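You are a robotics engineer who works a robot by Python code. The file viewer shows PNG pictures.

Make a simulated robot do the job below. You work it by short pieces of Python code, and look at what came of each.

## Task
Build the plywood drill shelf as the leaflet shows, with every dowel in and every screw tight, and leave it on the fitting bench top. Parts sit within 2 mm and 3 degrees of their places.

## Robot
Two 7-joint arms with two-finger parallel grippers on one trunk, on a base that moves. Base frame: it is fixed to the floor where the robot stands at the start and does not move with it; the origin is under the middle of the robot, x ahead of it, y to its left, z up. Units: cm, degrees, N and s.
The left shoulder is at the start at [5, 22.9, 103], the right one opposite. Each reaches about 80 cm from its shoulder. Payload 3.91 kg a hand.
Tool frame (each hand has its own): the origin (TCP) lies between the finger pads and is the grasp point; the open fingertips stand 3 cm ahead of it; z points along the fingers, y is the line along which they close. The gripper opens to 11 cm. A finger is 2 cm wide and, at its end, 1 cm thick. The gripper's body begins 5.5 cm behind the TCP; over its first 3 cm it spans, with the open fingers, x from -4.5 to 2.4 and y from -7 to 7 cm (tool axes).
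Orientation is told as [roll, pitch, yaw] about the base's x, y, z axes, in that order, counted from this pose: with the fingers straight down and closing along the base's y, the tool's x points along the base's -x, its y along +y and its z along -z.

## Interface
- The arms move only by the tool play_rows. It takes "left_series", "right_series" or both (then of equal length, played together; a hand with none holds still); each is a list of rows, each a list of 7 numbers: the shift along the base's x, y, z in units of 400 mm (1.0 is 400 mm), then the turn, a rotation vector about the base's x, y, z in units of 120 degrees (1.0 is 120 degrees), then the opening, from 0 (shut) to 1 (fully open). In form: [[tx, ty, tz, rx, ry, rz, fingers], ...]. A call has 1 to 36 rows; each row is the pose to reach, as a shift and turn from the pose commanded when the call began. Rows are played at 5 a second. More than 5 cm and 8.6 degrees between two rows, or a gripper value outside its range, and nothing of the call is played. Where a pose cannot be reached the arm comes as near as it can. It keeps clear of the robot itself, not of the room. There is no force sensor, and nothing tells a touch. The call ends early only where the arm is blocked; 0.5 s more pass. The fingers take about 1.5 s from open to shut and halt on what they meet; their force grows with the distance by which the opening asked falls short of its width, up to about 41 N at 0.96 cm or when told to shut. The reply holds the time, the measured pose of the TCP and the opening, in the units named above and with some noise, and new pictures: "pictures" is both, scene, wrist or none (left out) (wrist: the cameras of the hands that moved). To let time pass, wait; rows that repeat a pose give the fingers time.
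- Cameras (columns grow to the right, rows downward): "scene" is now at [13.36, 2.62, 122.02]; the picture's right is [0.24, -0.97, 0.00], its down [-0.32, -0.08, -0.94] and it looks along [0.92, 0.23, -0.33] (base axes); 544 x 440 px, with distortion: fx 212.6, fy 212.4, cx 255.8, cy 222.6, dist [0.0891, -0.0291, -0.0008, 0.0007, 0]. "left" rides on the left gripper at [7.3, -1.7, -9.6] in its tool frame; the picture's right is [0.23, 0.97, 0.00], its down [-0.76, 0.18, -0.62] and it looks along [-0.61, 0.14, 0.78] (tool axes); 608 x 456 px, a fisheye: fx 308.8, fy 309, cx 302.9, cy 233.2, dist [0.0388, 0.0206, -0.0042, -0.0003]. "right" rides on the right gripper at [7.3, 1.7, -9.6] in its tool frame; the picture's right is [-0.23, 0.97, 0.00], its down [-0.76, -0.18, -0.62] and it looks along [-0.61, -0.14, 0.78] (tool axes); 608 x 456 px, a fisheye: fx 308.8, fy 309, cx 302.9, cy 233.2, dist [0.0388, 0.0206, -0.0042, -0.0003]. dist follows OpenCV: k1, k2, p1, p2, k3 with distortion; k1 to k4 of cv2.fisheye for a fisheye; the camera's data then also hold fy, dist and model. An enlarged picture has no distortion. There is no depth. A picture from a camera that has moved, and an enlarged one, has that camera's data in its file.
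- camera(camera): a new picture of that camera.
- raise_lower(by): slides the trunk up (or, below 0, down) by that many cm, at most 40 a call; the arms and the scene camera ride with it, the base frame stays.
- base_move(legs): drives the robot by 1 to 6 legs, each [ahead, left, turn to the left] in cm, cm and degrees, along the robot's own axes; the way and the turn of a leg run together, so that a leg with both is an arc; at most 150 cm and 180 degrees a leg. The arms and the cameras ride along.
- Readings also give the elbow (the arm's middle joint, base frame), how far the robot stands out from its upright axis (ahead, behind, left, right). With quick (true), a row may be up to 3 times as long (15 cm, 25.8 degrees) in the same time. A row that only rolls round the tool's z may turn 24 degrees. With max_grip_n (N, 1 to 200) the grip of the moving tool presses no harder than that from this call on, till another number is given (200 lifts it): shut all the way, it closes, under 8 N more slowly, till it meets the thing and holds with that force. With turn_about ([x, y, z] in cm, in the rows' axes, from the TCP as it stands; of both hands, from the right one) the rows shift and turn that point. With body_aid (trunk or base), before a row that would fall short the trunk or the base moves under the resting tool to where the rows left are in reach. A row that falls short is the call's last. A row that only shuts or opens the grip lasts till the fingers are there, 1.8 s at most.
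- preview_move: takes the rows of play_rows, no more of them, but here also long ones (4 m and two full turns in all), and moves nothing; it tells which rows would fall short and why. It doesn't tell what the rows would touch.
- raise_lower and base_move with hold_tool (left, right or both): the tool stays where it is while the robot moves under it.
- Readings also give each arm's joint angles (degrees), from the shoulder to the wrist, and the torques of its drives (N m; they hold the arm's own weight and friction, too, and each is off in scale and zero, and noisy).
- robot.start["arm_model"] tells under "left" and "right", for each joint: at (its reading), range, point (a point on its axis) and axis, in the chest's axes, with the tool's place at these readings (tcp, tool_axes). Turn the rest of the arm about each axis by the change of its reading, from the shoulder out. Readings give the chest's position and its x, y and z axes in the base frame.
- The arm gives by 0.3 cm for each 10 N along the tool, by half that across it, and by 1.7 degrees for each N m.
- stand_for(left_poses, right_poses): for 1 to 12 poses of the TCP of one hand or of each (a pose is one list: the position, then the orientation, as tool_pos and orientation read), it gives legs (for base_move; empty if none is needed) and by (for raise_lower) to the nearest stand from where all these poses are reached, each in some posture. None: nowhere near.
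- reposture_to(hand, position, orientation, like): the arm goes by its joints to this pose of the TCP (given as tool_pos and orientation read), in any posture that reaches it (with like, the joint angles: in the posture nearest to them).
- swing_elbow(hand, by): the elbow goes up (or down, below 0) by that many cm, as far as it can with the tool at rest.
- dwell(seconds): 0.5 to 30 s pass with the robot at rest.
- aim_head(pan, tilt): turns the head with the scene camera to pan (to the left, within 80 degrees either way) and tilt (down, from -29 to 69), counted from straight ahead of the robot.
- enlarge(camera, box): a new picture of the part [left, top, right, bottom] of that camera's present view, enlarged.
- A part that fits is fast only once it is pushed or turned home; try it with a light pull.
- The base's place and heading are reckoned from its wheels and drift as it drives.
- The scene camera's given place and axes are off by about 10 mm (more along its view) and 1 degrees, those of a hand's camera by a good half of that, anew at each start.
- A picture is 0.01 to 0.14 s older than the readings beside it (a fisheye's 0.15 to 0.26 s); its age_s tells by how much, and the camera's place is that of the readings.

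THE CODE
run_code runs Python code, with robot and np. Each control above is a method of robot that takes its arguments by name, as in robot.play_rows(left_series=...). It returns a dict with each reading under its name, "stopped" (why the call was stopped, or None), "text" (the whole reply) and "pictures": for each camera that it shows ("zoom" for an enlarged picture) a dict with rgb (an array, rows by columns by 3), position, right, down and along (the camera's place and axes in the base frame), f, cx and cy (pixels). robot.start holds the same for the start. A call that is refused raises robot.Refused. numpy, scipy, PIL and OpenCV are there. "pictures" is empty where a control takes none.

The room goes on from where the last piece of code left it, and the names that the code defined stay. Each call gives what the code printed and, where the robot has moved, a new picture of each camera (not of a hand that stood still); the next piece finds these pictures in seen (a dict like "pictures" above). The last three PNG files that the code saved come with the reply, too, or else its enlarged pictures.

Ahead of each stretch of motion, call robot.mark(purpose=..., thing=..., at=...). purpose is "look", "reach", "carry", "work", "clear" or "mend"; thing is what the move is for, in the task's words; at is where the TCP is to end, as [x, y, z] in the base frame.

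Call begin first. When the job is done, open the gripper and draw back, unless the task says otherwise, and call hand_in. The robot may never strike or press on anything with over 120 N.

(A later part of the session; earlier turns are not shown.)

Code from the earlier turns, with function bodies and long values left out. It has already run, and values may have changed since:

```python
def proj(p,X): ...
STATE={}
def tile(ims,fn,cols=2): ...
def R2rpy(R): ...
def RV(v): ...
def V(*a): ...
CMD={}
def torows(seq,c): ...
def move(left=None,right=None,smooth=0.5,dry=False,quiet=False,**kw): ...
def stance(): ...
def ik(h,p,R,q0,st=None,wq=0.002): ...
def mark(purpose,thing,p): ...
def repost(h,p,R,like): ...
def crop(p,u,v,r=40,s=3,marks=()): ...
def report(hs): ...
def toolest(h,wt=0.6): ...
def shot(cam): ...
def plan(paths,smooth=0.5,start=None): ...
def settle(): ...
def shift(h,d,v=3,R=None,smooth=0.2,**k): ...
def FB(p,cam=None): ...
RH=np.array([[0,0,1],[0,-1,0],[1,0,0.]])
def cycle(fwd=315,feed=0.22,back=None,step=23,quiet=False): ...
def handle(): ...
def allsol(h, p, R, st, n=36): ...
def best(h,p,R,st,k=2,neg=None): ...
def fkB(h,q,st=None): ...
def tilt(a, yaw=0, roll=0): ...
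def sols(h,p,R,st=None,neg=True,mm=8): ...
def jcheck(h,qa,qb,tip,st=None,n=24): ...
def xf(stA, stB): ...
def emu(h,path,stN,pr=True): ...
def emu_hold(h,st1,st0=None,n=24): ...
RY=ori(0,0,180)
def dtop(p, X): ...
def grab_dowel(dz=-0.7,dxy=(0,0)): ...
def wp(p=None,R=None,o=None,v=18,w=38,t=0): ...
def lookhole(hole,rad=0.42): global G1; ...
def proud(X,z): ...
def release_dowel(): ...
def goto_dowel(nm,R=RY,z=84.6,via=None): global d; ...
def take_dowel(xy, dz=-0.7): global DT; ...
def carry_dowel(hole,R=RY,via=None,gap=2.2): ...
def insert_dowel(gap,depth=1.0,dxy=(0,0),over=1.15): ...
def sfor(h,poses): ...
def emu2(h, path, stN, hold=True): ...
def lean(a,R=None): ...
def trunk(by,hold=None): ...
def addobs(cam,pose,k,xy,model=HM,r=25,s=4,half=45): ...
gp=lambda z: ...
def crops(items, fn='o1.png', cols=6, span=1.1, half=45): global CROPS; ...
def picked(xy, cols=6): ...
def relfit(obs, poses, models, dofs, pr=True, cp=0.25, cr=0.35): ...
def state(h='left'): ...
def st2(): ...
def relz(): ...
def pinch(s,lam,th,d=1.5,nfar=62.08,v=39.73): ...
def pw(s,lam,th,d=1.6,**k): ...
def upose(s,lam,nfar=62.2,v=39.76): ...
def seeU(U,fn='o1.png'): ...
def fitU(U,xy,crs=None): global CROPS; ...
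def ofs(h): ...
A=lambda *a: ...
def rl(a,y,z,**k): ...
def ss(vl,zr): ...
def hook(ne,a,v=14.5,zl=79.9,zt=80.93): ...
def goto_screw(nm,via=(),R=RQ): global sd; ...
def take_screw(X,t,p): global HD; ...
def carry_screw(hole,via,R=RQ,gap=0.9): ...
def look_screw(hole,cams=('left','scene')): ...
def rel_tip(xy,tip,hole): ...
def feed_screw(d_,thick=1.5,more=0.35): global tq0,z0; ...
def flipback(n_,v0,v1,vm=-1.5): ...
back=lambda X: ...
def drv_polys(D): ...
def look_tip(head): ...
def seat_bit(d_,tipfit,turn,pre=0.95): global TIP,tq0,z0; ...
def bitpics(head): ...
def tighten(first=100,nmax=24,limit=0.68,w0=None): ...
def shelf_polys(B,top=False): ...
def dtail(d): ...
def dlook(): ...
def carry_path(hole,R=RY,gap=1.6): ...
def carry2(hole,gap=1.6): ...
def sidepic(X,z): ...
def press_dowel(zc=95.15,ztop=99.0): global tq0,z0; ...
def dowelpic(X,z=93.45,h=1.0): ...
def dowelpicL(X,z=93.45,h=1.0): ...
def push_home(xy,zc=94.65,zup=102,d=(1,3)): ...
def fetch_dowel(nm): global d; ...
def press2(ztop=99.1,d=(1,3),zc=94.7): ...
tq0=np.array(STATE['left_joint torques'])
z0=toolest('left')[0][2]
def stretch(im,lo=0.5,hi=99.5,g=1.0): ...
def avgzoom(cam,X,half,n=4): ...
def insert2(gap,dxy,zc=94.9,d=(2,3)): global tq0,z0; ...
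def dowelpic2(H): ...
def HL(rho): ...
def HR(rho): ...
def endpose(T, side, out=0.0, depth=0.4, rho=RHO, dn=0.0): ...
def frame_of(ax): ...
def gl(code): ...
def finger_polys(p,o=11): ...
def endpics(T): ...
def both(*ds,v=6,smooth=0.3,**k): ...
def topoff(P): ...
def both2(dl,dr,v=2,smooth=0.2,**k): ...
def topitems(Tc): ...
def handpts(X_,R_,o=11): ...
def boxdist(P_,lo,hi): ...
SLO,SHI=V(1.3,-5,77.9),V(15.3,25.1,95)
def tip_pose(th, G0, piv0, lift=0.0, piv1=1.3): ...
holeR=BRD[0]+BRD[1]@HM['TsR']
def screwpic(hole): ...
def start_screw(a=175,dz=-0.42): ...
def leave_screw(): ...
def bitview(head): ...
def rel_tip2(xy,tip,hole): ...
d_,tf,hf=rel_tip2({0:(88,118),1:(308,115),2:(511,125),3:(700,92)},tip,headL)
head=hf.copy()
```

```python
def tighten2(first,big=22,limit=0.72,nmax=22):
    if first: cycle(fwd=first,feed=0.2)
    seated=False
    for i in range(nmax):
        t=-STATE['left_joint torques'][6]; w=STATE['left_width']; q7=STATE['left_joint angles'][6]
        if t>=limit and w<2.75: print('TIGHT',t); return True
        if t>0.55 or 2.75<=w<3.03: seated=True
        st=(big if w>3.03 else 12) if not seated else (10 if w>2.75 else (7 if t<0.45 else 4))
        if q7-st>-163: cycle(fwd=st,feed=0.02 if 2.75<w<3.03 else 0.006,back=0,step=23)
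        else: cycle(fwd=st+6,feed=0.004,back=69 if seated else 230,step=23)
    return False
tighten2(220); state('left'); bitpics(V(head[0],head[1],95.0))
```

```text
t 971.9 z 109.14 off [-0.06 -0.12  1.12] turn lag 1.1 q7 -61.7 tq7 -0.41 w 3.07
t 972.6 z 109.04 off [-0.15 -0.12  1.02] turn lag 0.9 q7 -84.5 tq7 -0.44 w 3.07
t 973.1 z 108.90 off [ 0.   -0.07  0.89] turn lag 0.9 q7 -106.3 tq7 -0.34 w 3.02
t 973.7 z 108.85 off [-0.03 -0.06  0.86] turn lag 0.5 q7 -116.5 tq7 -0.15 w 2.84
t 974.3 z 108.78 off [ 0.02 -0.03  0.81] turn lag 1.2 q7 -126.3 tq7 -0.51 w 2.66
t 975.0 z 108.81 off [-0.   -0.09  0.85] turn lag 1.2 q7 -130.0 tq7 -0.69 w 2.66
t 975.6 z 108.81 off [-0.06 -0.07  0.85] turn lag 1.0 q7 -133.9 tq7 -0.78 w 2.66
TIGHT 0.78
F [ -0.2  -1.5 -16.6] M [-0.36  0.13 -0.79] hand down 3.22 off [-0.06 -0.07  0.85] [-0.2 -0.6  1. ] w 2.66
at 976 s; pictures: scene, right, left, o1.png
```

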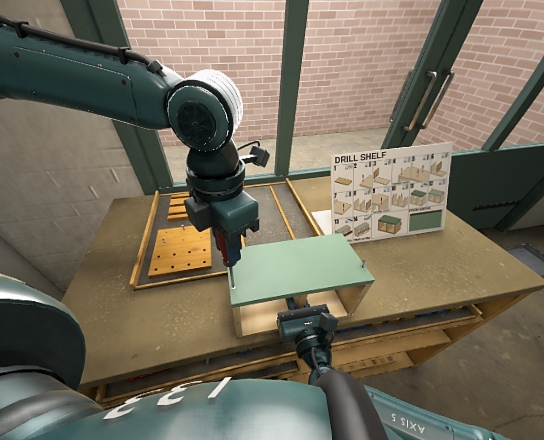

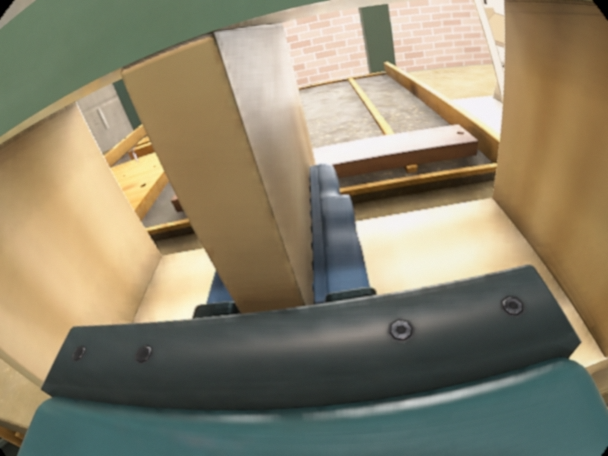

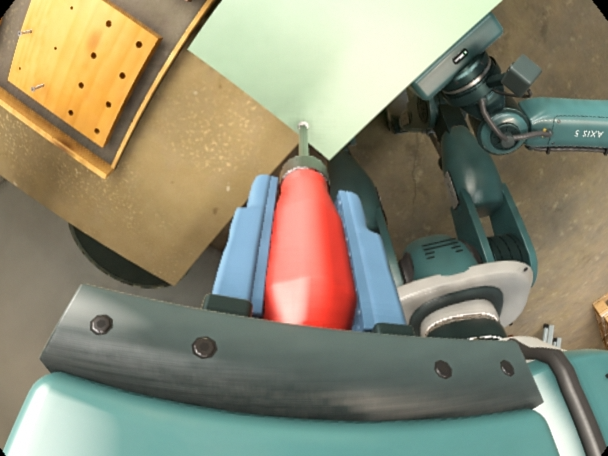

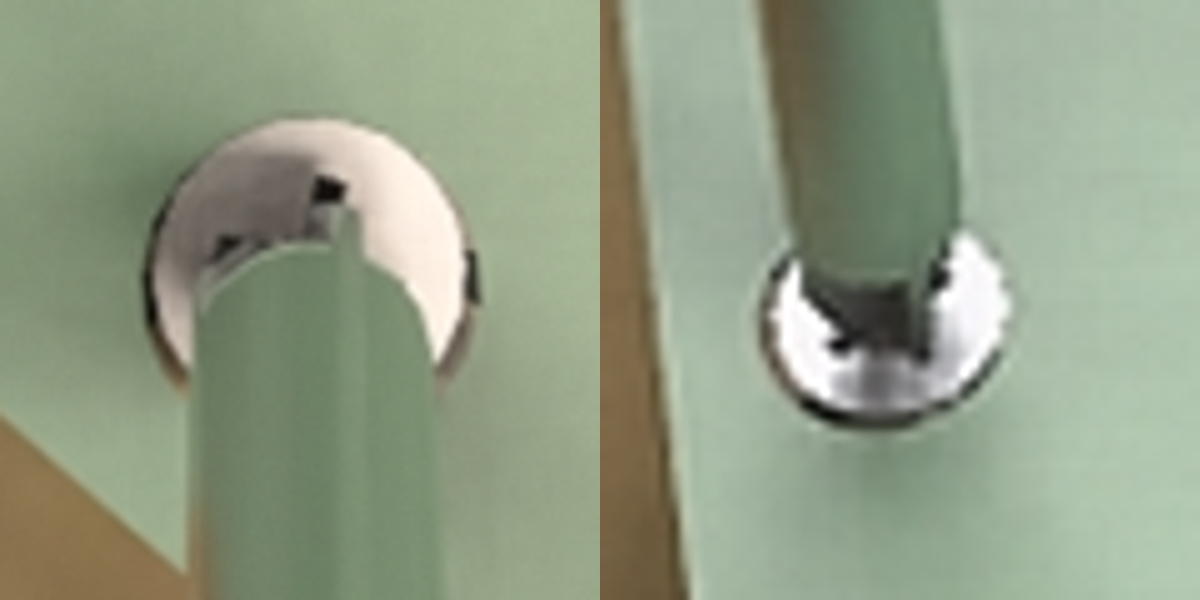

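```python
c=CMD['left']; print(R2rpy(c[1]))
TIP=V(0.08,0,14.2)
headR=holeR+V(0.03,0,1.75)
Rs=RV([0,0,20])@c[1]
hov=headR+V(0,0,1.0)-Rs@TIP
pathS=[wp(c[0]+V(0,0,2),v=6),wp(c[0]+V(0,-2,5.5),v=16),wp(hov+V(0,2.5,1.5),Rs,v=22),wp(hov,v=8)]
move(left=pathS,dry=True)
print(STATE['left_joint angles'])
print([(round(x[0]),np.round(x[2]).astype(int).tolist()) for x in best('left',hov,Rs,stance(),8,neg=True)])
```

```text
[  0.    0.  115.8]
13 rows: left hand would fall short: row 6, 7, 8, 9, 10, 11, 12, 13 (row 6: joint 1, 2 at its end (1 is at the shoulder); short by 1.7 cm and 1.0 degrees; another posture of the arm reaches the last pose; with body_aid the robot looks for a place from which the rows are in reach)
[-50.8, 133.5, 68.1, 130.7, 114.7, -79.5, -133.9]
[(15, [106, -8, -90, 56, 105, -97, -127]), (15, [111, -8, -99, 56, 114, -92, -129]), (14, [116, -9, -107, 56, 122, -88, -131]), (13, [102, -8, -82, 56, 96, -102, -126]), (12, [120, -11, -115, 56, 131, -84, -134]), (10, [124, -13, -123, 56, 141, -81, -137]), (9, [97, -9, -74, 56, 88, -106, -126]), (7, [128, -16, -131, 56, 150, -78, -141])]
at 976 s; pictures: scene
```

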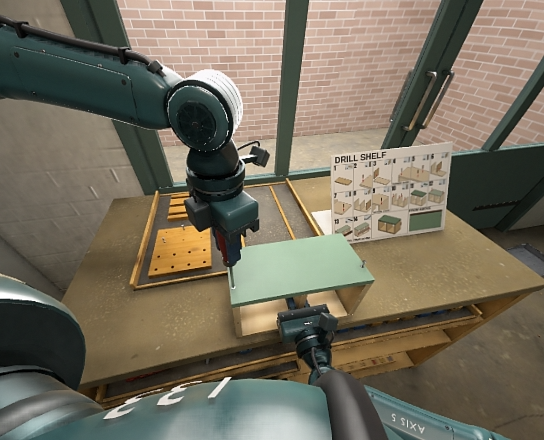

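```python
qn=np.array(STATE['left_joint angles'])
def simrep(h,q0,q1,tip=None,n=11):
    for s in np.linspace(0,1,n):
        X_,R_,E_,W_=fkB(h,q0*(1-s)+q1*s); print('tcp',X_.round(),'z',R_[:,2].round(1),'tip',(X_+R_@(tip if tip is not None else V(0,0,3))).round(),'elbow',E_.round(),'wrist',W_.round())
for start,goal in ((V(6,24,116),V(8,2,117)),(V(18,36,114),V(14,14,116))):
    q0=ik('left',start,c[1],qn,wq=0.01)[0]; q1=ik('left',goal,Rs,V(110,10,-90,80,105,-97,-120))[0]; print(q0.round(),q1.round()); simrep('left',q0,q1,TIP)
```

```text
[ -45.  134.   74.  122.  124.  -89. -141.] [ 111.    8.  -88.   74.  109. -101. -124.]
tcp [  6.  24. 116.] z [ 0. -0. -1.] tip [  6.  24. 102.] elbow [ 11.  54. 134.] wrist [  6.  24. 135.]
tcp [ 13.  30. 119.] z [ 0.  -0.1 -1. ] tip [ 14.  28. 105.] elbow [  8.  61. 133.] wrist [ 13.  32. 138.]
tcp [ 18.  36. 120.] z [ 0.  -0.3 -1. ] tip [ 19.  33. 106.] elbow [  5.  67. 129.] wrist [ 18.  41. 138.]
tcp [ 21.  41. 118.] z [-0.  -0.4 -0.9] tip [ 21.  35. 105.] elbow [  4.  70. 123.] wrist [ 21.  49. 135.]
tcp [ 23.  41. 114.] z [-0.1 -0.6 -0.8] tip [ 22.  33. 103.] elbow [  5.  69. 116.] wrist [ 25.  52. 130.]
tcp [ 24.  36. 111.] z [-0.2 -0.7 -0.7] tip [ 21.  27. 101.] elbow [  8.  66. 111.] wrist [ 29.  49. 125.]
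tcp [ 23.  28. 110.] z [-0.4 -0.7 -0.6] tip [ 18.  19. 101.] elbow [ 12.  59. 109.] wrist [ 31.  40. 123.]
tcp [ 20.  19. 111.] z [-0.5 -0.5 -0.7] tip [ 13.  11. 102.] elbow [ 15.  51. 110.] wrist [ 30.  29. 124.]
tcp [ 15.  11. 113.] z [-0.5 -0.4 -0.8] tip [  8.   6. 102.] elbow [ 17.  44. 115.] wrist [ 25.  18. 128.]
tcp [ 11.   5. 115.] z [-0.3 -0.2 -0.9] tip [  6.   3. 102.] elbow [ 16.  37. 122.] wrist [ 17.   9. 133.]
tcp [  8.   2. 117.] z [ 0. -0. -1.] tip [  8.   2. 103.] elbow [ 11.  31. 130.] wrist [  8.   2. 136.]
[ -45.  110.   66.  115.  111. -101. -168.] [ 111.   32.  -88.   93.  109. -102. -128.]
tcp [ 18.  36. 114.] z [ 0.  0. -1.] tip [ 18.  36. 100.] elbow [  9.  64. 127.] wrist [ 18.  36. 133.]
tcp [ 20.  41. 114.] z [-0.  -0.1 -1. ] tip [ 20.  40. 100.] elbow [  6.  67. 125.] wrist [ 20.  42. 133.]
tcp [ 21.  43. 113.] z [-0.1 -0.2 -1. ] tip [20. 41. 99.] elbow [  5.  70. 121.] wrist [ 22.  47. 131.]
tcp [ 21.  44. 110.] z [-0.1 -0.3 -0.9] tip [20. 39. 97.] elbow [  4.  70. 117.] wrist [ 23.  50. 128.]
tcp [ 21.  41. 108.] z [-0.2 -0.4 -0.9] tip [19. 35. 96.] elbow [  5.  69. 113.] wrist [ 25.  49. 125.]
tcp [ 21.  37. 107.] z [-0.3 -0.5 -0.8] tip [17. 30. 96.] elbow [  8.  65. 111.] wrist [ 26.  45. 123.]
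tcp [ 20.  31. 108.] z [-0.4 -0.5 -0.8] tip [15. 24. 96.] elbow [ 11.  61. 110.] wrist [ 27.  39. 123.]
tcp [ 19.  25. 109.] z [-0.4 -0.4 -0.8] tip [13. 19. 97.] elbow [ 14.  56. 112.] wrist [ 26.  32. 125.]
tcp [ 16.  20. 111.] z [-0.3 -0.3 -0.9] tip [12. 16. 99.] elbow [ 16.  51. 116.] wrist [ 23.  25. 128.]
tcp [ 15.  16. 114.] z [-0.2 -0.1 -1. ] tip [ 12.  14. 100.] elbow [ 17.  47. 121.] wrist [ 19.  19. 132.]
tcp [ 14.  14. 116.] z [-0.  0. -1.] tip [ 14.  14. 102.] elbow [ 15.  43. 128.] wrist [ 14.  14. 135.]
at 976 s; pictures: none, as the robot has not moved
```

```python
mark('carry','red screwdriver',hov-V(0,0,1.2))
move(left=[wp(c[0]+V(0,0,2),v=6),wp(V(9,28,118),RV([0,0,25])@c[1],v=18)])
Rs=RV([0,0,45])@c[1]
q1=ik('left',V(9,3,118),Rs,V(110,10,-90,80,105,-97,-100))[0]; print(q1.round())
repost('left',V(9,3,118),Rs,q1)
```

```text
left cmd [  9.  28. 118.] [  0.    0.  140.8] | off [-0.17 -0.18  0.18] [-0.04 -0.   -0.01] [-0.01  0.05 -0.08] [0.   0.   0.08] | w 2.66 
   q [-38.9, 126.8, 69.2, 119.7, 125.8, -94.7, -124.2] tq [8.72, 4.03, 4.68, -1.55, -0.06, 0.1, 0.03] elbow [ 10.  58. 134.]
[ 112.   10.  -88.   74.  110. -102. -100.]
Traceback (most recent call last):
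  File "code314", line 5, in <module>
    repost('left',V(9,3,118),Rs,q1)
    ~~~~~~^^^^^^^^^^^^^^^^^^^^^^^^^
  File "code24", line 5, in repost
    r=upd(robot.reposture_to(hand=h,position=[float(x) for x in frB(p)],orientation=[float(x) for x in R2rpy(QB@R)],like=[float(x) for x in like]))
          ~~~~~~~~~~~~~~~~~~^^^^^^^^^^^^^^^^^^^^^^^^^^^^^^^^^^^^^^^^^^^^^^^^^^^^^^^^^^^^^^^^^^^^^^^^^^^^^^^^^^^^^^^^^^^^^^^^^^^^^^^^^^^^^^^^^^^^^^
Refused: it found no way there; nothing moved
at 978 s; pictures: scene, right, left
```

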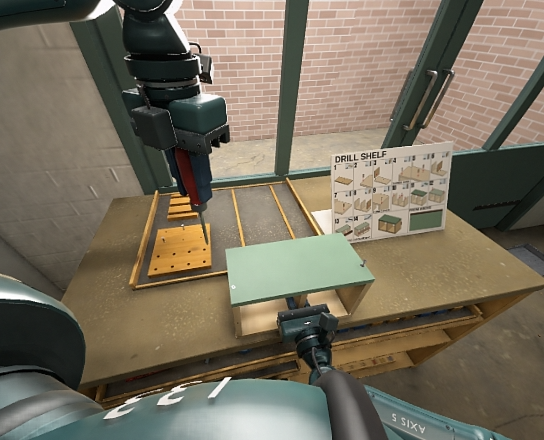

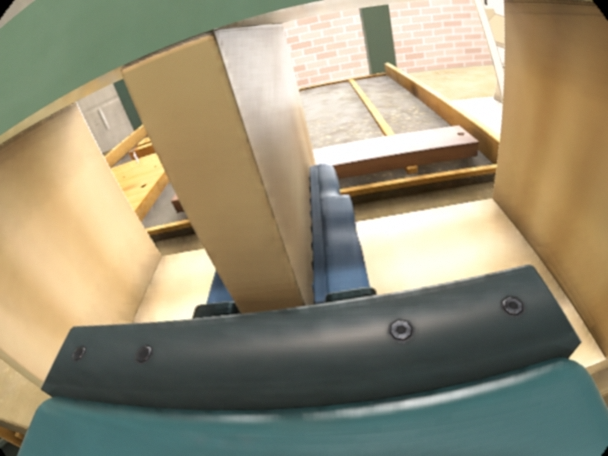

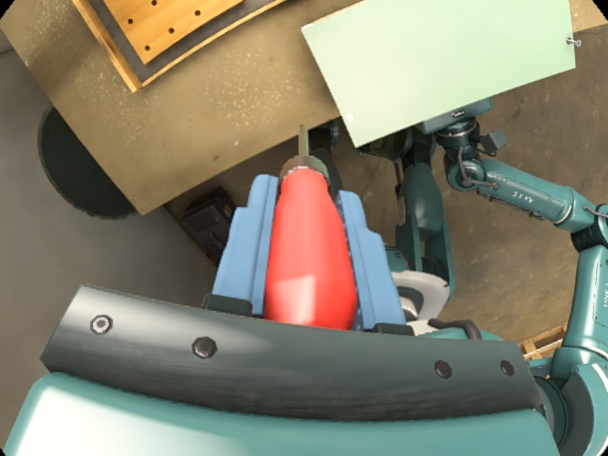

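```python
q0=np.array(STATE['left_joint angles']); p0=CMD['left'][0]; out=[]
for gn in (12,16,20,24):
  for gv in (10,16,22,28):
    for gz_ in (112,115,118):
      g=V(gn,gv,gz_)
      for mg,sw,q1,el in allsol('left',g,Rs,stance(),n=18):
        if mg<6 or q1[5]>0 or q1[1]>85 or q1[0]<40: continue
        dev=0;sink=0;cl=99
        for s in np.linspace(0,1,11):
            X_,R_,E_,W_=fkB('left',q0*(1-s)+q1*s); u=np.clip((X_-p0)@(g-p0)/((g-p0)@(g-p0)),0,1)
            dev=max(dev,np.linalg.norm(X_-p0-u*(g-p0))); sink=max(sink,min(p0[2],g[2])-X_[2]); cl=min(cl,boxdist(np.array([X_+R_@TIP]),SLO,SHI+V(0,0,2)))
        if dev<16 and sink<3.2 and cl>4.5: out.append((round(dev,1),round(sink,1),round(cl,1),g,q1.round()))
out.sort(key=lambda o:o[3][1]+o[3][0]*0.5+o[0]); 
for o in out[:8]: print(o)
```

```text
(np.float64(13.1), np.float64(3.0), np.float64(5.6), array([ 12.,  16., 118.]), array([ 147.,   19., -135.,   90.,  144.,  -79., -123.]))
(np.float64(13.8), np.float64(2.7), np.float64(6.6), array([ 12.,  22., 118.]), array([ 142.,   36., -122.,  100.,  130.,  -87., -116.]))
(np.float64(12.3), np.float64(2.5), np.float64(6.5), array([ 12.,  28., 118.]), array([ 154.,   43., -133.,  108.,  132.,  -87., -121.]))
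(np.float64(14.0), np.float64(2.5), np.float64(6.5), array([ 12.,  28., 118.]), array([ 134.,   51., -106.,  108.,  121., -100., -111.]))
(np.float64(15.2), np.float64(3.1), np.float64(4.8), array([ 24.,  28., 112.]), array([ 121.,   51., -110.,   89.,  109.,  -95., -130.]))
at 978 s; pictures: none, as the robot has not moved
```

```python
repost('left',V(12,22,118),Rs,[142,36,-122,100,130,-87,-116])
Rs2=RV([0,0,60])@Rs
hov=headR+V(0,0,1.0)-Rs2@TIP
pathS=[wp(hov+V(1,3,1.5),Rs2,v=22),wp(hov,v=8)]
move(left=pathS); settle()
tip=look_tip(headR); bitview(headR)
```

```text
Traceback (most recent call last):
  File "code316", line 1, in <module>
    repost('left',V(12,22,118),Rs,[142,36,-122,100,130,-87,-116])
    ~~~~~~^^^^^^^^^^^^^^^^^^^^^^^^^^^^^^^^^^^^^^^^^^^^^^^^^^^^^^^
  File "code24", line 5, in repost
    r=upd(robot.reposture_to(hand=h,position=[float(x) for x in frB(p)],orientation=[float(x) for x in R2rpy(QB@R)],like=[float(x) for x in like]))
          ~~~~~~~~~~~~~~~~~~^^^^^^^^^^^^^^^^^^^^^^^^^^^^^^^^^^^^^^^^^^^^^^^^^^^^^^^^^^^^^^^^^^^^^^^^^^^^^^^^^^^^^^^^^^^^^^^^^^^^^^^^^^^^^^^^^^^^^^
Refused: it found no way there; nothing moved
at 978 s; pictures: scene
```

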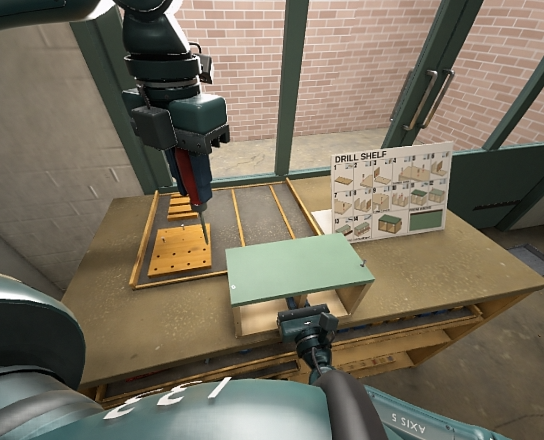

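```python
c=CMD['left']; Rs2=RV([0,0,60])@Rs; hov=headR+V(0,0,1.0)-Rs2@TIP
def tryp(pa):
    s=plan({'left':pa}); N=len(s['left']); idx=np.unique(np.linspace(0,N-1,min(N,36)).round().astype(int))
    t=robot.preview_move(left_series=torows([s['left'][i] for i in idx],CMD['left']))['text']; return N,t[:150]
for a_,b_ in ((V(18,44,108),V(24,38,101)),(V(18,48,104),V(26,40,100)),(V(16,50,102),V(24,44,99)),(V(20,44,104),V(26,34,100)),(V(14,52,100),V(22,48,97))):
    pa=[wp(a_,Rs,v=24),wp(b_,v=24),wp(V(24,22,108),v=24),wp(V(17,12,114),Rs2,v=24),wp(hov+V(1,2,1.5),v=22),wp(hov,v=8)]
    print(a_,b_,tryp(pa))
```

```text
[ 18.  44. 108.] [ 24.  38. 101.] (27, 'left hand would fall short: row 18, 19, 20, 21, 22, 23, 24, 25, 26, 27 (row 18: joint 1, 2 at its end (1 is at the shoulder); short by 0.4 cm and 1.0 ')
[ 18.  48. 104.] [ 26.  40. 100.] (29, 'left hand would fall short: row 20, 21, 22, 23, 24, 25, 26, 27, 28, 29 (row 20: joint 1, 2 at its end (1 is at the shoulder); short by 0.6 cm and 2.0 ')
[ 16.  50. 102.] [24. 44. 99.] (30, 'every row is in reach')
[ 20.  44. 104.] [ 26.  34. 100.] (27, 'left hand would fall short: row 19, 20, 21, 22, 23, 24, 25, 26, 27 (row 19: joint 1, 2 at its end (1 is at the shoulder); short by 2.0 cm and 7.0 degr')
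[ 14.  52. 100.] [22. 48. 97.] (31, 'every row is in reach')
at 978 s; pictures: scene
```

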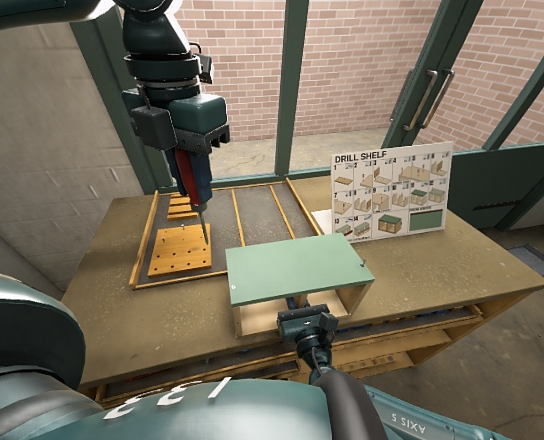

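```python
pa=[wp(V(15.5,50.5,101.5),Rs,v=24),wp(V(23.5,45,98.7),v=22),wp(V(24,22,108.5),v=24),wp(V(17,12,114),Rs2,v=24),wp(hov+V(1,2,1.5),v=22),wp(hov,v=8)]
print(tryp(pa))
mark('mend','red screwdriver',hov)
move(left=pa); settle()
tip=look_tip(headR); bitview(headR)
```

```text
(30, 'every row is in reach')
left cmd [  4.81  -4.24 111.89] [   0.     0.  -139.2] | off [-0.04 -0.06  0.02] [-0.1   0.02 -0.08] [-0.16 -0.06  0.01] [-0.23 -0.2   0.08] | w 2.66 
   q [103.5, -4.4, -85.1, 63.4, 100.3, -99.2, -37.3] tq [16.5, 1.51, 4.63, 0.03, -0.07, 0.09, 0.11] elbow [  9.  25. 126.]
at 986 s; pictures: scene, right, left, o1.png, o2.png
```

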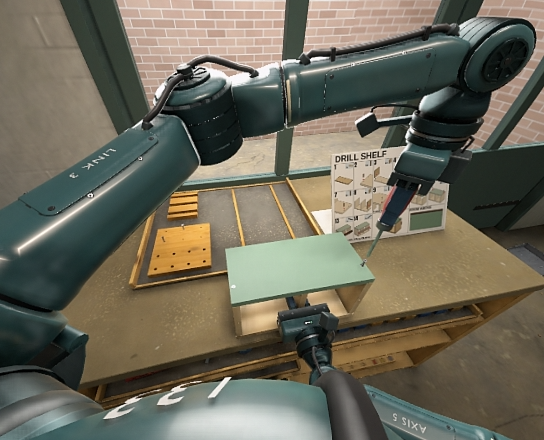

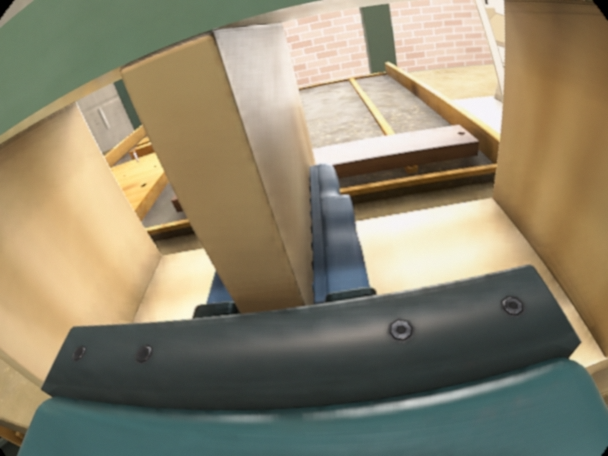

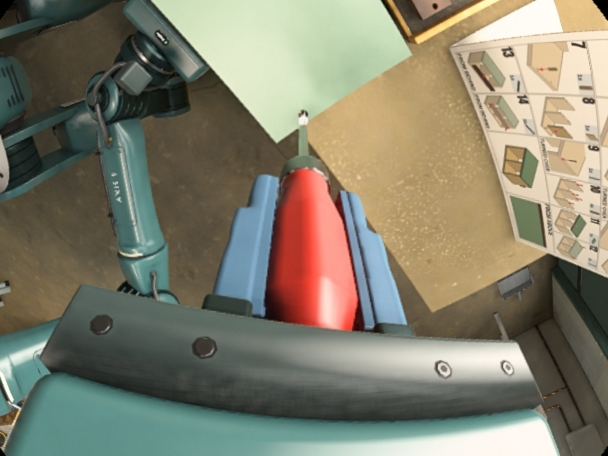

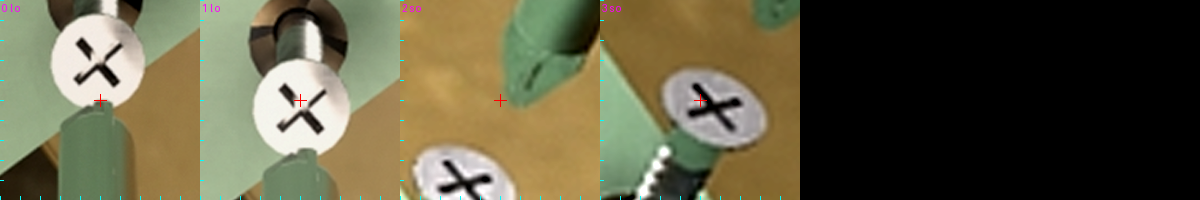

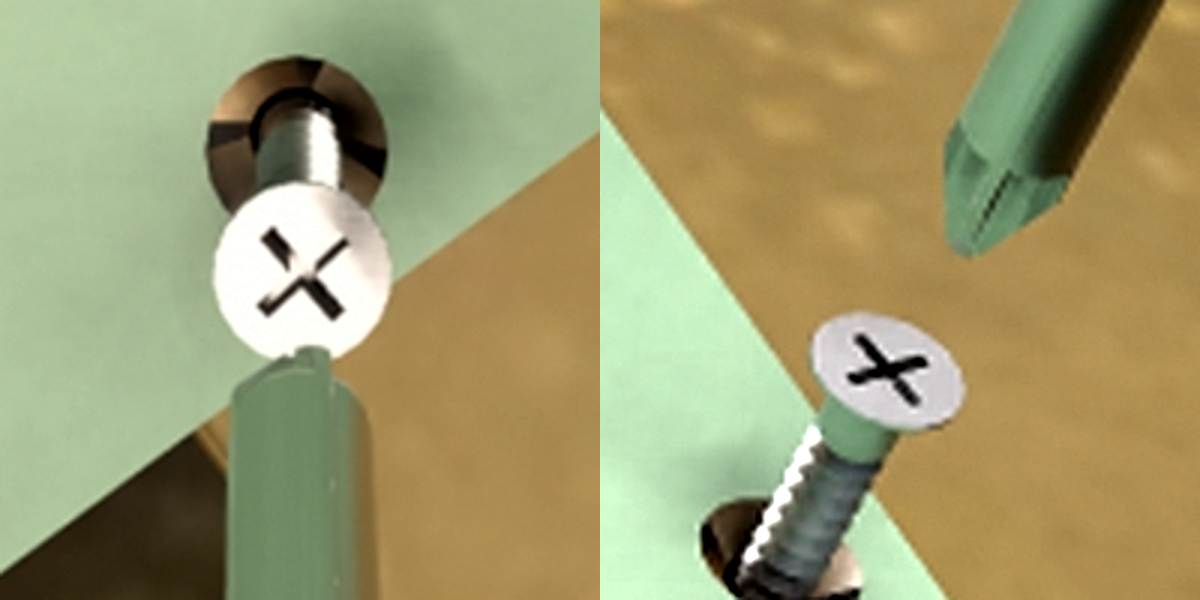

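```python
d_,tf,hf=rel_tip2({0:(97,118),1:(302,108),2:(518,106),3:(714,108)},tip,headR)
seat_bit(d_,tf,51,pre=1.0)
head=hf.copy(); bitpics(head)
```

```text
tip [ 4.76 -4.32 97.74] [0. 0. 0.]
hole [ 4.82 -4.27 96.67] [0. 0. 0.]
{'left': array([ 0.  , -0.  ,  0.01,  0.02, -0.01,  0.  ]), 'scene': array([-0.  ,  0.  , -0.01, -0.01,  0.03, -0.  ])}
[('lo', (-0.0, -0.1)), ('lo', (0.0, 0.1)), ('so', (0.1, -0.0)), ('so', (-0.1, 0.0))]
hole minus tip [ 0.06  0.05 -1.07]
TIP [-0.04 -0.   14.13]
F [ 0.3 -1.8 -9.9] M [ 0.6   0.2  -0.03] hand down 1.36 off [-0.06 -0.02  0.7 ] [-0.4  0.1  0.2] w 2.66
q7 14.1
at 989 s; pictures: scene, right, left, o1.png
```

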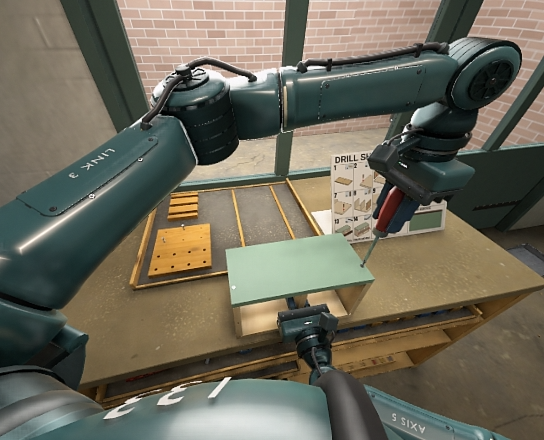

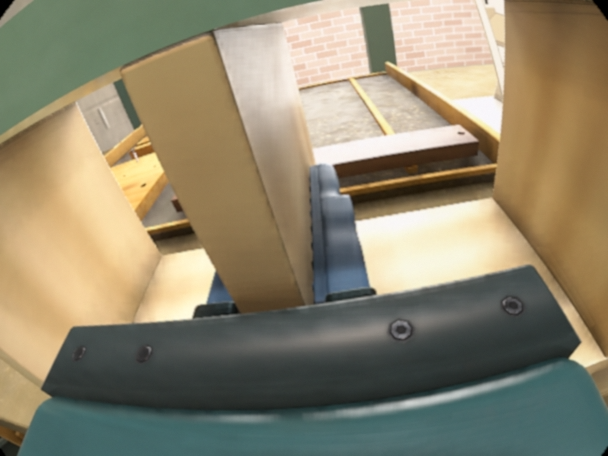

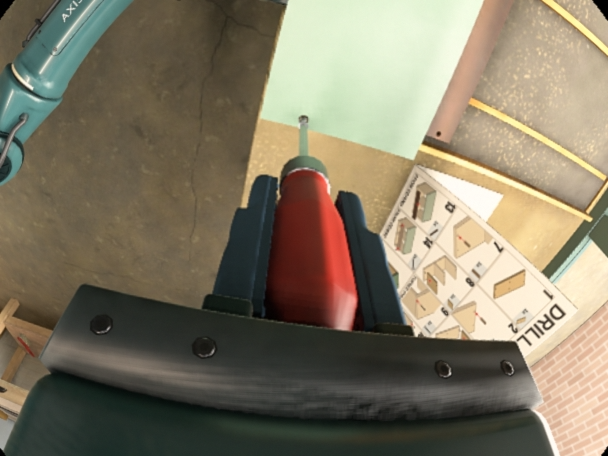

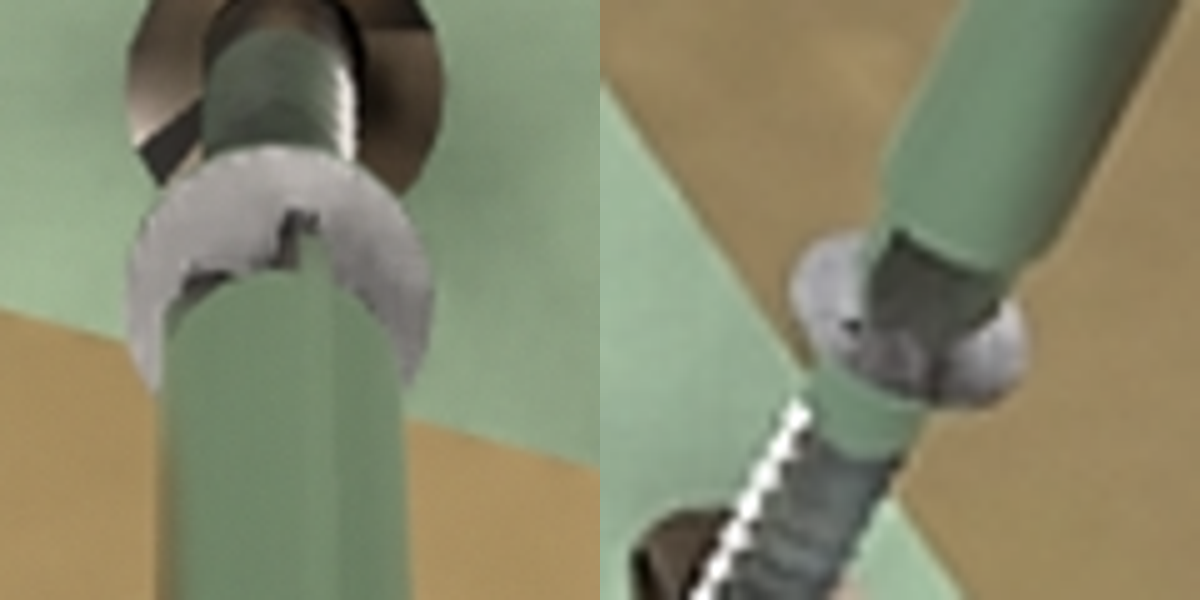

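```python
cycle(fwd=170,feed=0.2,back=0)
for i in range(8):
    cycle(fwd=315,feed=0.185)
    if -STATE['left_joint torques'][6]>0.52 or abs(STATE['left_width']-2.66)>0.08: break
state('left'); bitpics(V(head[0],head[1],95.2))
```

```text
t 991.1 z 110.38 off [-0.06  0.02  0.76] turn lag 0.3 q7 -154.9 tq7 -0.1 w 2.66
t 997.1 z 110.28 off [-0.12 -0.1   0.84] turn lag 0.4 q7 -157.2 tq7 -0.13 w 2.66
t 1003.1 z 110.11 off [-0.14 -0.01  0.86] turn lag 0.3 q7 -156.8 tq7 -0.05 w 2.66
t 1009.0 z 109.96 off [-0.06  0.03  0.9 ] turn lag 0.7 q7 -156.8 tq7 -0.19 w 2.66
t 1015.1 z 109.76 off [-0.08  0.06  0.88] turn lag 0.5 q7 -157.0 tq7 -0.21 w 2.66
t 1021.1 z 109.74 off [-0.13 -0.03  1.04] turn lag 0.9 q7 -156.8 tq7 -0.21 w 2.66
t 1027.2 z 109.54 off [-0.02  0.01  1.03] turn lag 0.9 q7 -157.0 tq7 -0.16 w 2.66
t 1033.1 z 109.33 off [-0.08  0.02  1.01] turn lag 1.0 q7 -156.9 tq7 -0.32 w 2.66
t 1039.2 z 109.14 off [-0.13  0.05  1.  ] turn lag 1.0 q7 -156.7 tq7 -0.37 w 2.66
F [ -0.6  -3.2 -16.5] M [ 0.35 -0.01 -0.39] hand down 2.73 off [-0.13  0.05  1.  ] [-0.4 -0.2  1. ] w 2.66
at 1039 s; pictures: scene, left, o1.png
```

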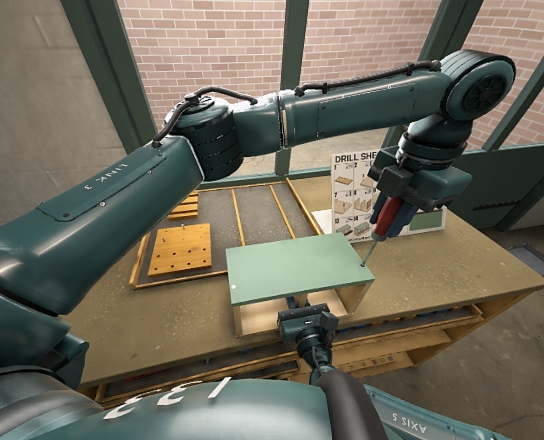

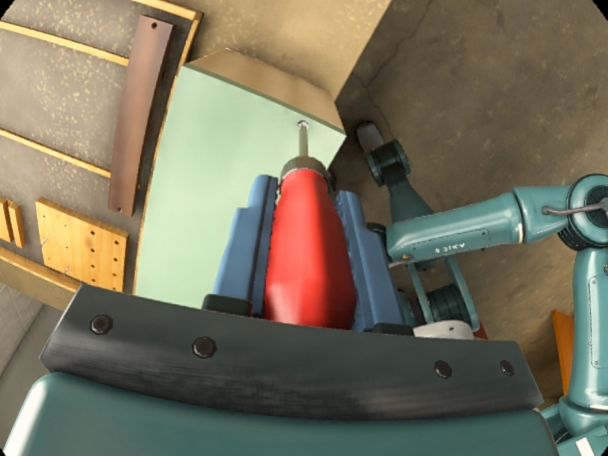

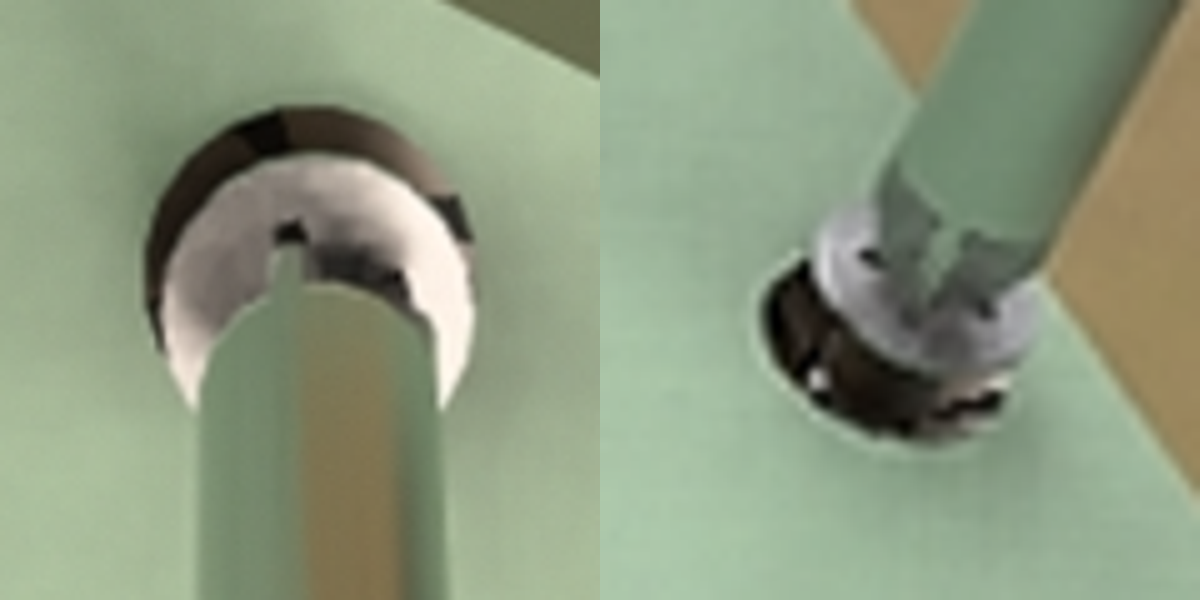

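```python
for i in range(2):
    cycle(fwd=315,feed=0.2)
    if -STATE['left_joint torques'][6]>0.55 or abs(STATE['left_width']-2.66)>0.08: break
state('left'); bitpics(V(head[0],head[1],95.0))
```

```text
t 1045.3 z 109.05 off [ 0.01 -0.    1.11] turn lag 1.0 q7 -156.9 tq7 -0.42 w 2.66
t 1051.4 z 108.90 off [-0.09 -0.03  1.16] turn lag 1.1 q7 -157.2 tq7 -0.29 w 2.66
F [ -2.1  -2.9 -20.7] M [-0.1   0.05 -0.31] hand down 2.98 off [-0.09 -0.03  1.16] [-0.2 -0.2  1.1] w 2.66
at 1051 s; pictures: scene, left, o1.png
```

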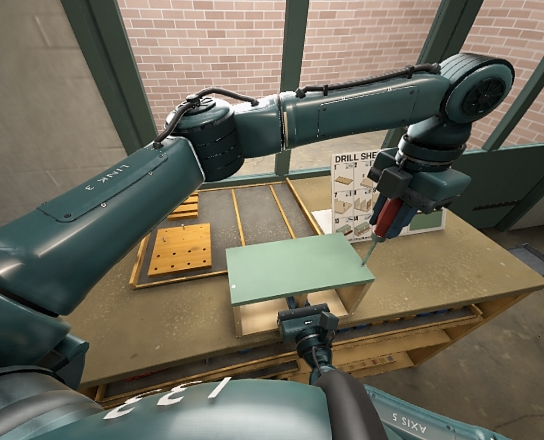

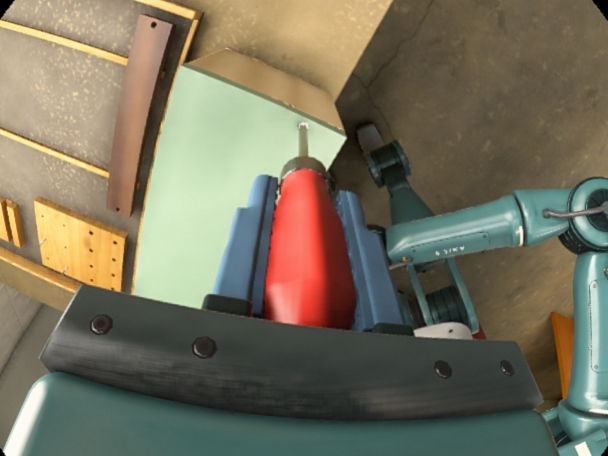

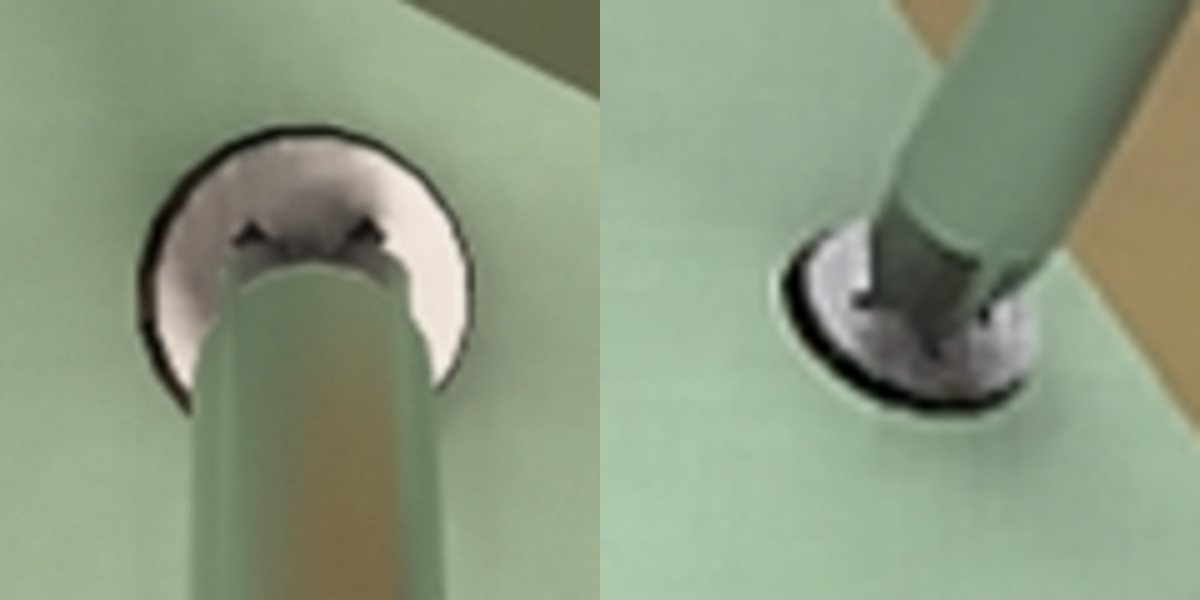

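```python
def tighten3(first,step=13,limit=0.72,nmax=26):
    if first: cycle(fwd=first,feed=0.08)
    for i in range(nmax):
        t=-STATE['left_joint torques'][6]; w=STATE['left_width']; q7=STATE['left_joint angles'][6]
        if t>=limit: print('TIGHT',t); return True
        if w>2.75: print('WIDTH'); return False
        st=step if t<0.5 else 4
        if q7-st>-163: cycle(fwd=st,feed=0.006,back=0,step=23)
        else: cycle(fwd=st+6,feed=0.004,back=184,step=23)
    return False
tighten3(50); state('left'); bitpics(V(head[0],head[1],95.0))
```

```text
t 1055.1 z 108.88 off [-0.13 -0.13  1.22] turn lag 1.2 q7 107.6 tq7 -0.39 w 2.66
t 1055.6 z 108.93 off [-0.05 -0.02  1.28] turn lag 1.2 q7 94.9 tq7 -0.36 w 2.66
t 1056.2 z 108.93 off [-0.05  0.03  1.28] turn lag 1.0 q7 81.8 tq7 -0.45 w 2.66
t 1056.8 z 108.84 off [-0.01 -0.05  1.19] turn lag 1.2 q7 68.8 tq7 -0.53 w 2.66
t 1057.4 z 108.89 off [-0.1  -0.04  1.25] turn lag 1.1 q7 65.0 tq7 -0.3 w 2.66
t 1058.0 z 108.89 off [-0.1  -0.06  1.26] turn lag 1.2 q7 52.1 tq7 -0.44 w 2.66
t 1058.9 z 108.86 off [-0.06 -0.09  1.23] turn lag 1.0 q7 38.8 tq7 -0.35 w 2.66
t 1059.7 z 108.83 off [ 0.   -0.09  1.21] turn lag 1.0 q7 25.2 tq7 -0.32 w 2.66
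t 1060.4 z 108.87 off [-0.18 -0.03  1.26] turn lag 1.1 q7 12.8 tq7 -0.32 w 2.66
t 1060.9 z 108.84 off [-0.17 -0.02  1.23] turn lag 1.1 q7 0.1 tq7 -0.31 w 2.66
t 1061.7 z 108.77 off [-0.05 -0.06  1.17] turn lag 1.0 q7 -13.4 tq7 -0.43 w 2.66
t 1062.2 z 108.78 off [-0.13 -0.    1.19] turn lag 1.2 q7 -25.8 tq7 -0.4 w 2.66
t 1062.9 z 108.77 off [-0.2   0.01  1.18] turn lag 1.0 q7 -38.8 tq7 -0.56 w 2.66
t 1063.4 z 108.78 off [-0.07  0.02  1.2 ] turn lag 1.2 q7 -42.8 tq7 -0.66 w 2.66
t 1064.0 z 108.76 off [-0.01 -0.02  1.19] turn lag 1.4 q7 -47.0 tq7 -0.6 w 2.66
t 1064.5 z 108.70 off [-0.1  -0.02  1.13] turn lag 1.8 q7 -50.4 tq7 -0.77 w 2.66
TIGHT 0.77
F [  1.1  -5.3 -21.2] M [ 0.96  0.21 -0.79] hand down 3.17 off [-0.1  -0.02  1.13] [-0.2  0.   1.8] w 2.66
at 1065 s; pictures: scene, left, o1.png
```

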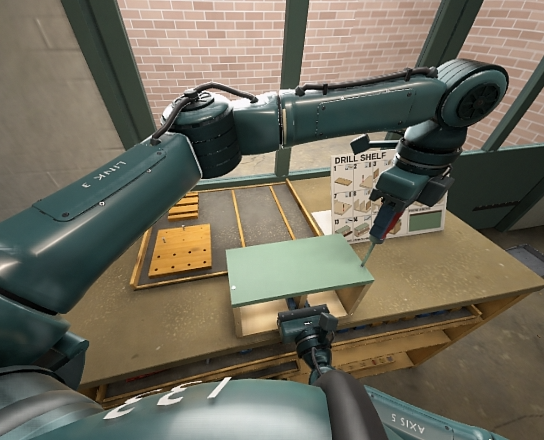

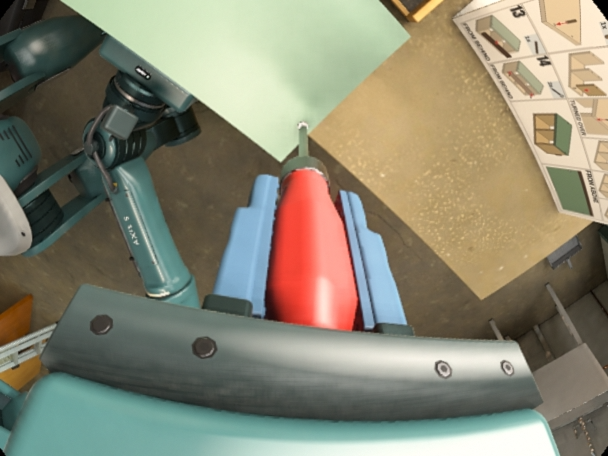

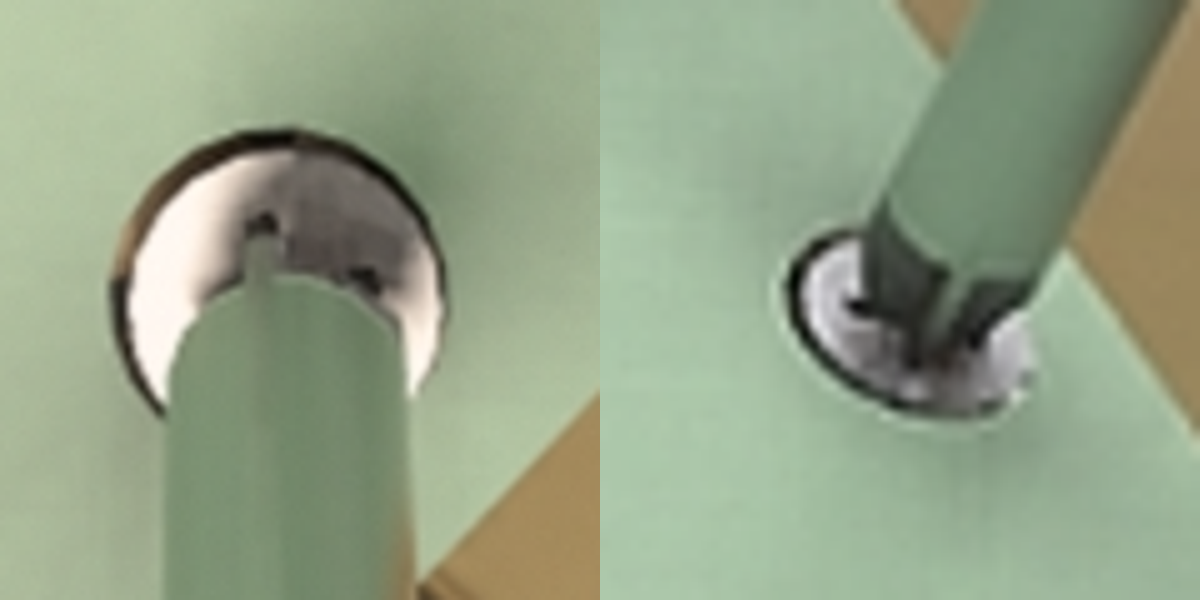

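```python
hh=V(head[0],head[1],95.0)
def headzoom():
    b=avgzoom('scene',hh,45,3); return stretch(crop(b,*proj(FB(b),hh)[0],20,15))
a0=headzoom()
cycle(fwd=4,feed=0.05,back=0)
ts=[]
for i in range(3): shot('scene'); ts.append(STATE['left_joint torques'][6])
print(ts); tile([a0,headzoom()],'o1.png')
```

```text
t 1065.1 z 108.79 off [-0.13  0.02  1.27] turn lag 1.8 q7 -54.1 tq7 -0.87 w 2.66
[-0.87, -0.87, -0.87]
at 1065 s; pictures: scene, left, o1.png
```

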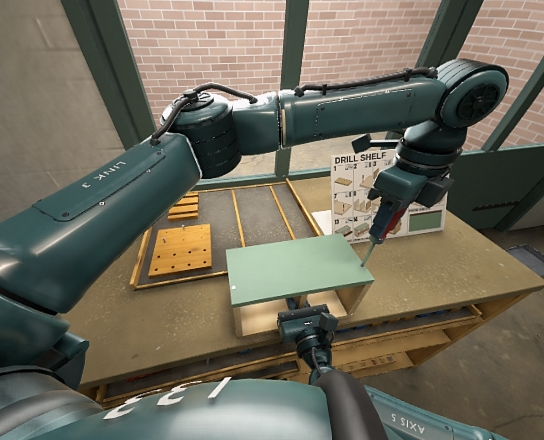

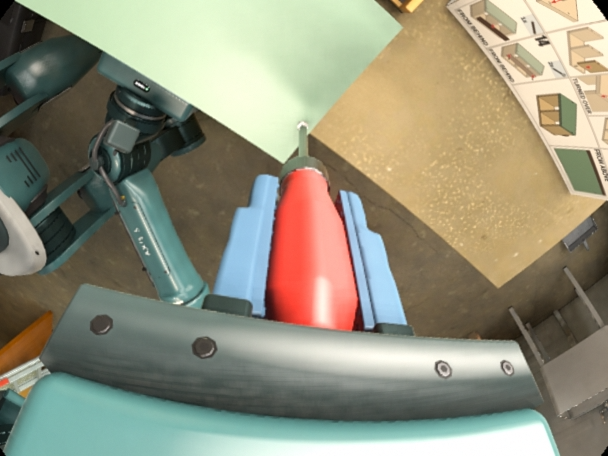

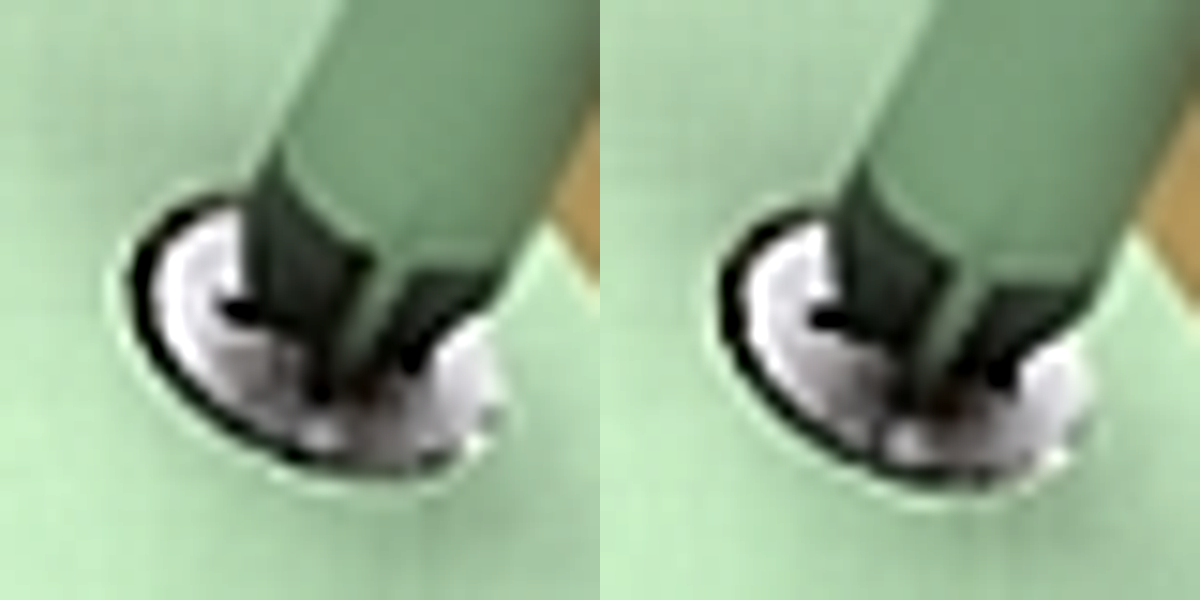

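```python
def park_driver():
    global tq0,z0
    c=CMD['left'][0]
    path=[wp(c+V(0,0,3),v=6),wp(V(c[0]+4,c[1]+4,114),v=20),wp(V(24,max(16,c[1]+6),114),RY,v=24),wp(V(32,36,102),tilt(35),v=24),wp(V(20,48,91),tilt(78),v=24),wp(V(7,50,87),RH,v=20),wp(V(3.8,50,83),v=12),wp(V(3.8,50,80.2),v=7)]
    mark('carry','red screwdriver',V(3.8,50,79.5))
    move(left=path,quiet=True)
    tq0=np.array(STATE['left_joint torques']); z0=toolest('left')[0][2]
    shift('left',[0,0,79.33-z0],v=2.5,quiet=True); F=state('left'); report(['left'])
park_driver()
```

```text
F [-0.3 -0.6 -0.1] M [0.06 0.33 0.02] hand down 0.59 off [-0.06 -0.07  0.1 ] [-0.1  0.1 -0. ] w 2.66
left cmd [ 3.8  50.   79.42] [180.  90.   0.] | off [-0.11 -0.1   0.12] [-0.02 -0.05  0.08] [-0.11  0.06 -0.04] [-0.1   0.02 -0.12] | w 2.66 
   q [-26.7, 54.9, -63.2, 107.2, -81.1, -105.6, -46.3] tq [-2.74, 5.88, 0.7, 3.09, -0.5, -0.56, 0.0] elbow [ -7.  70. 101.]
at 1073 s; pictures: scene, right, left
```

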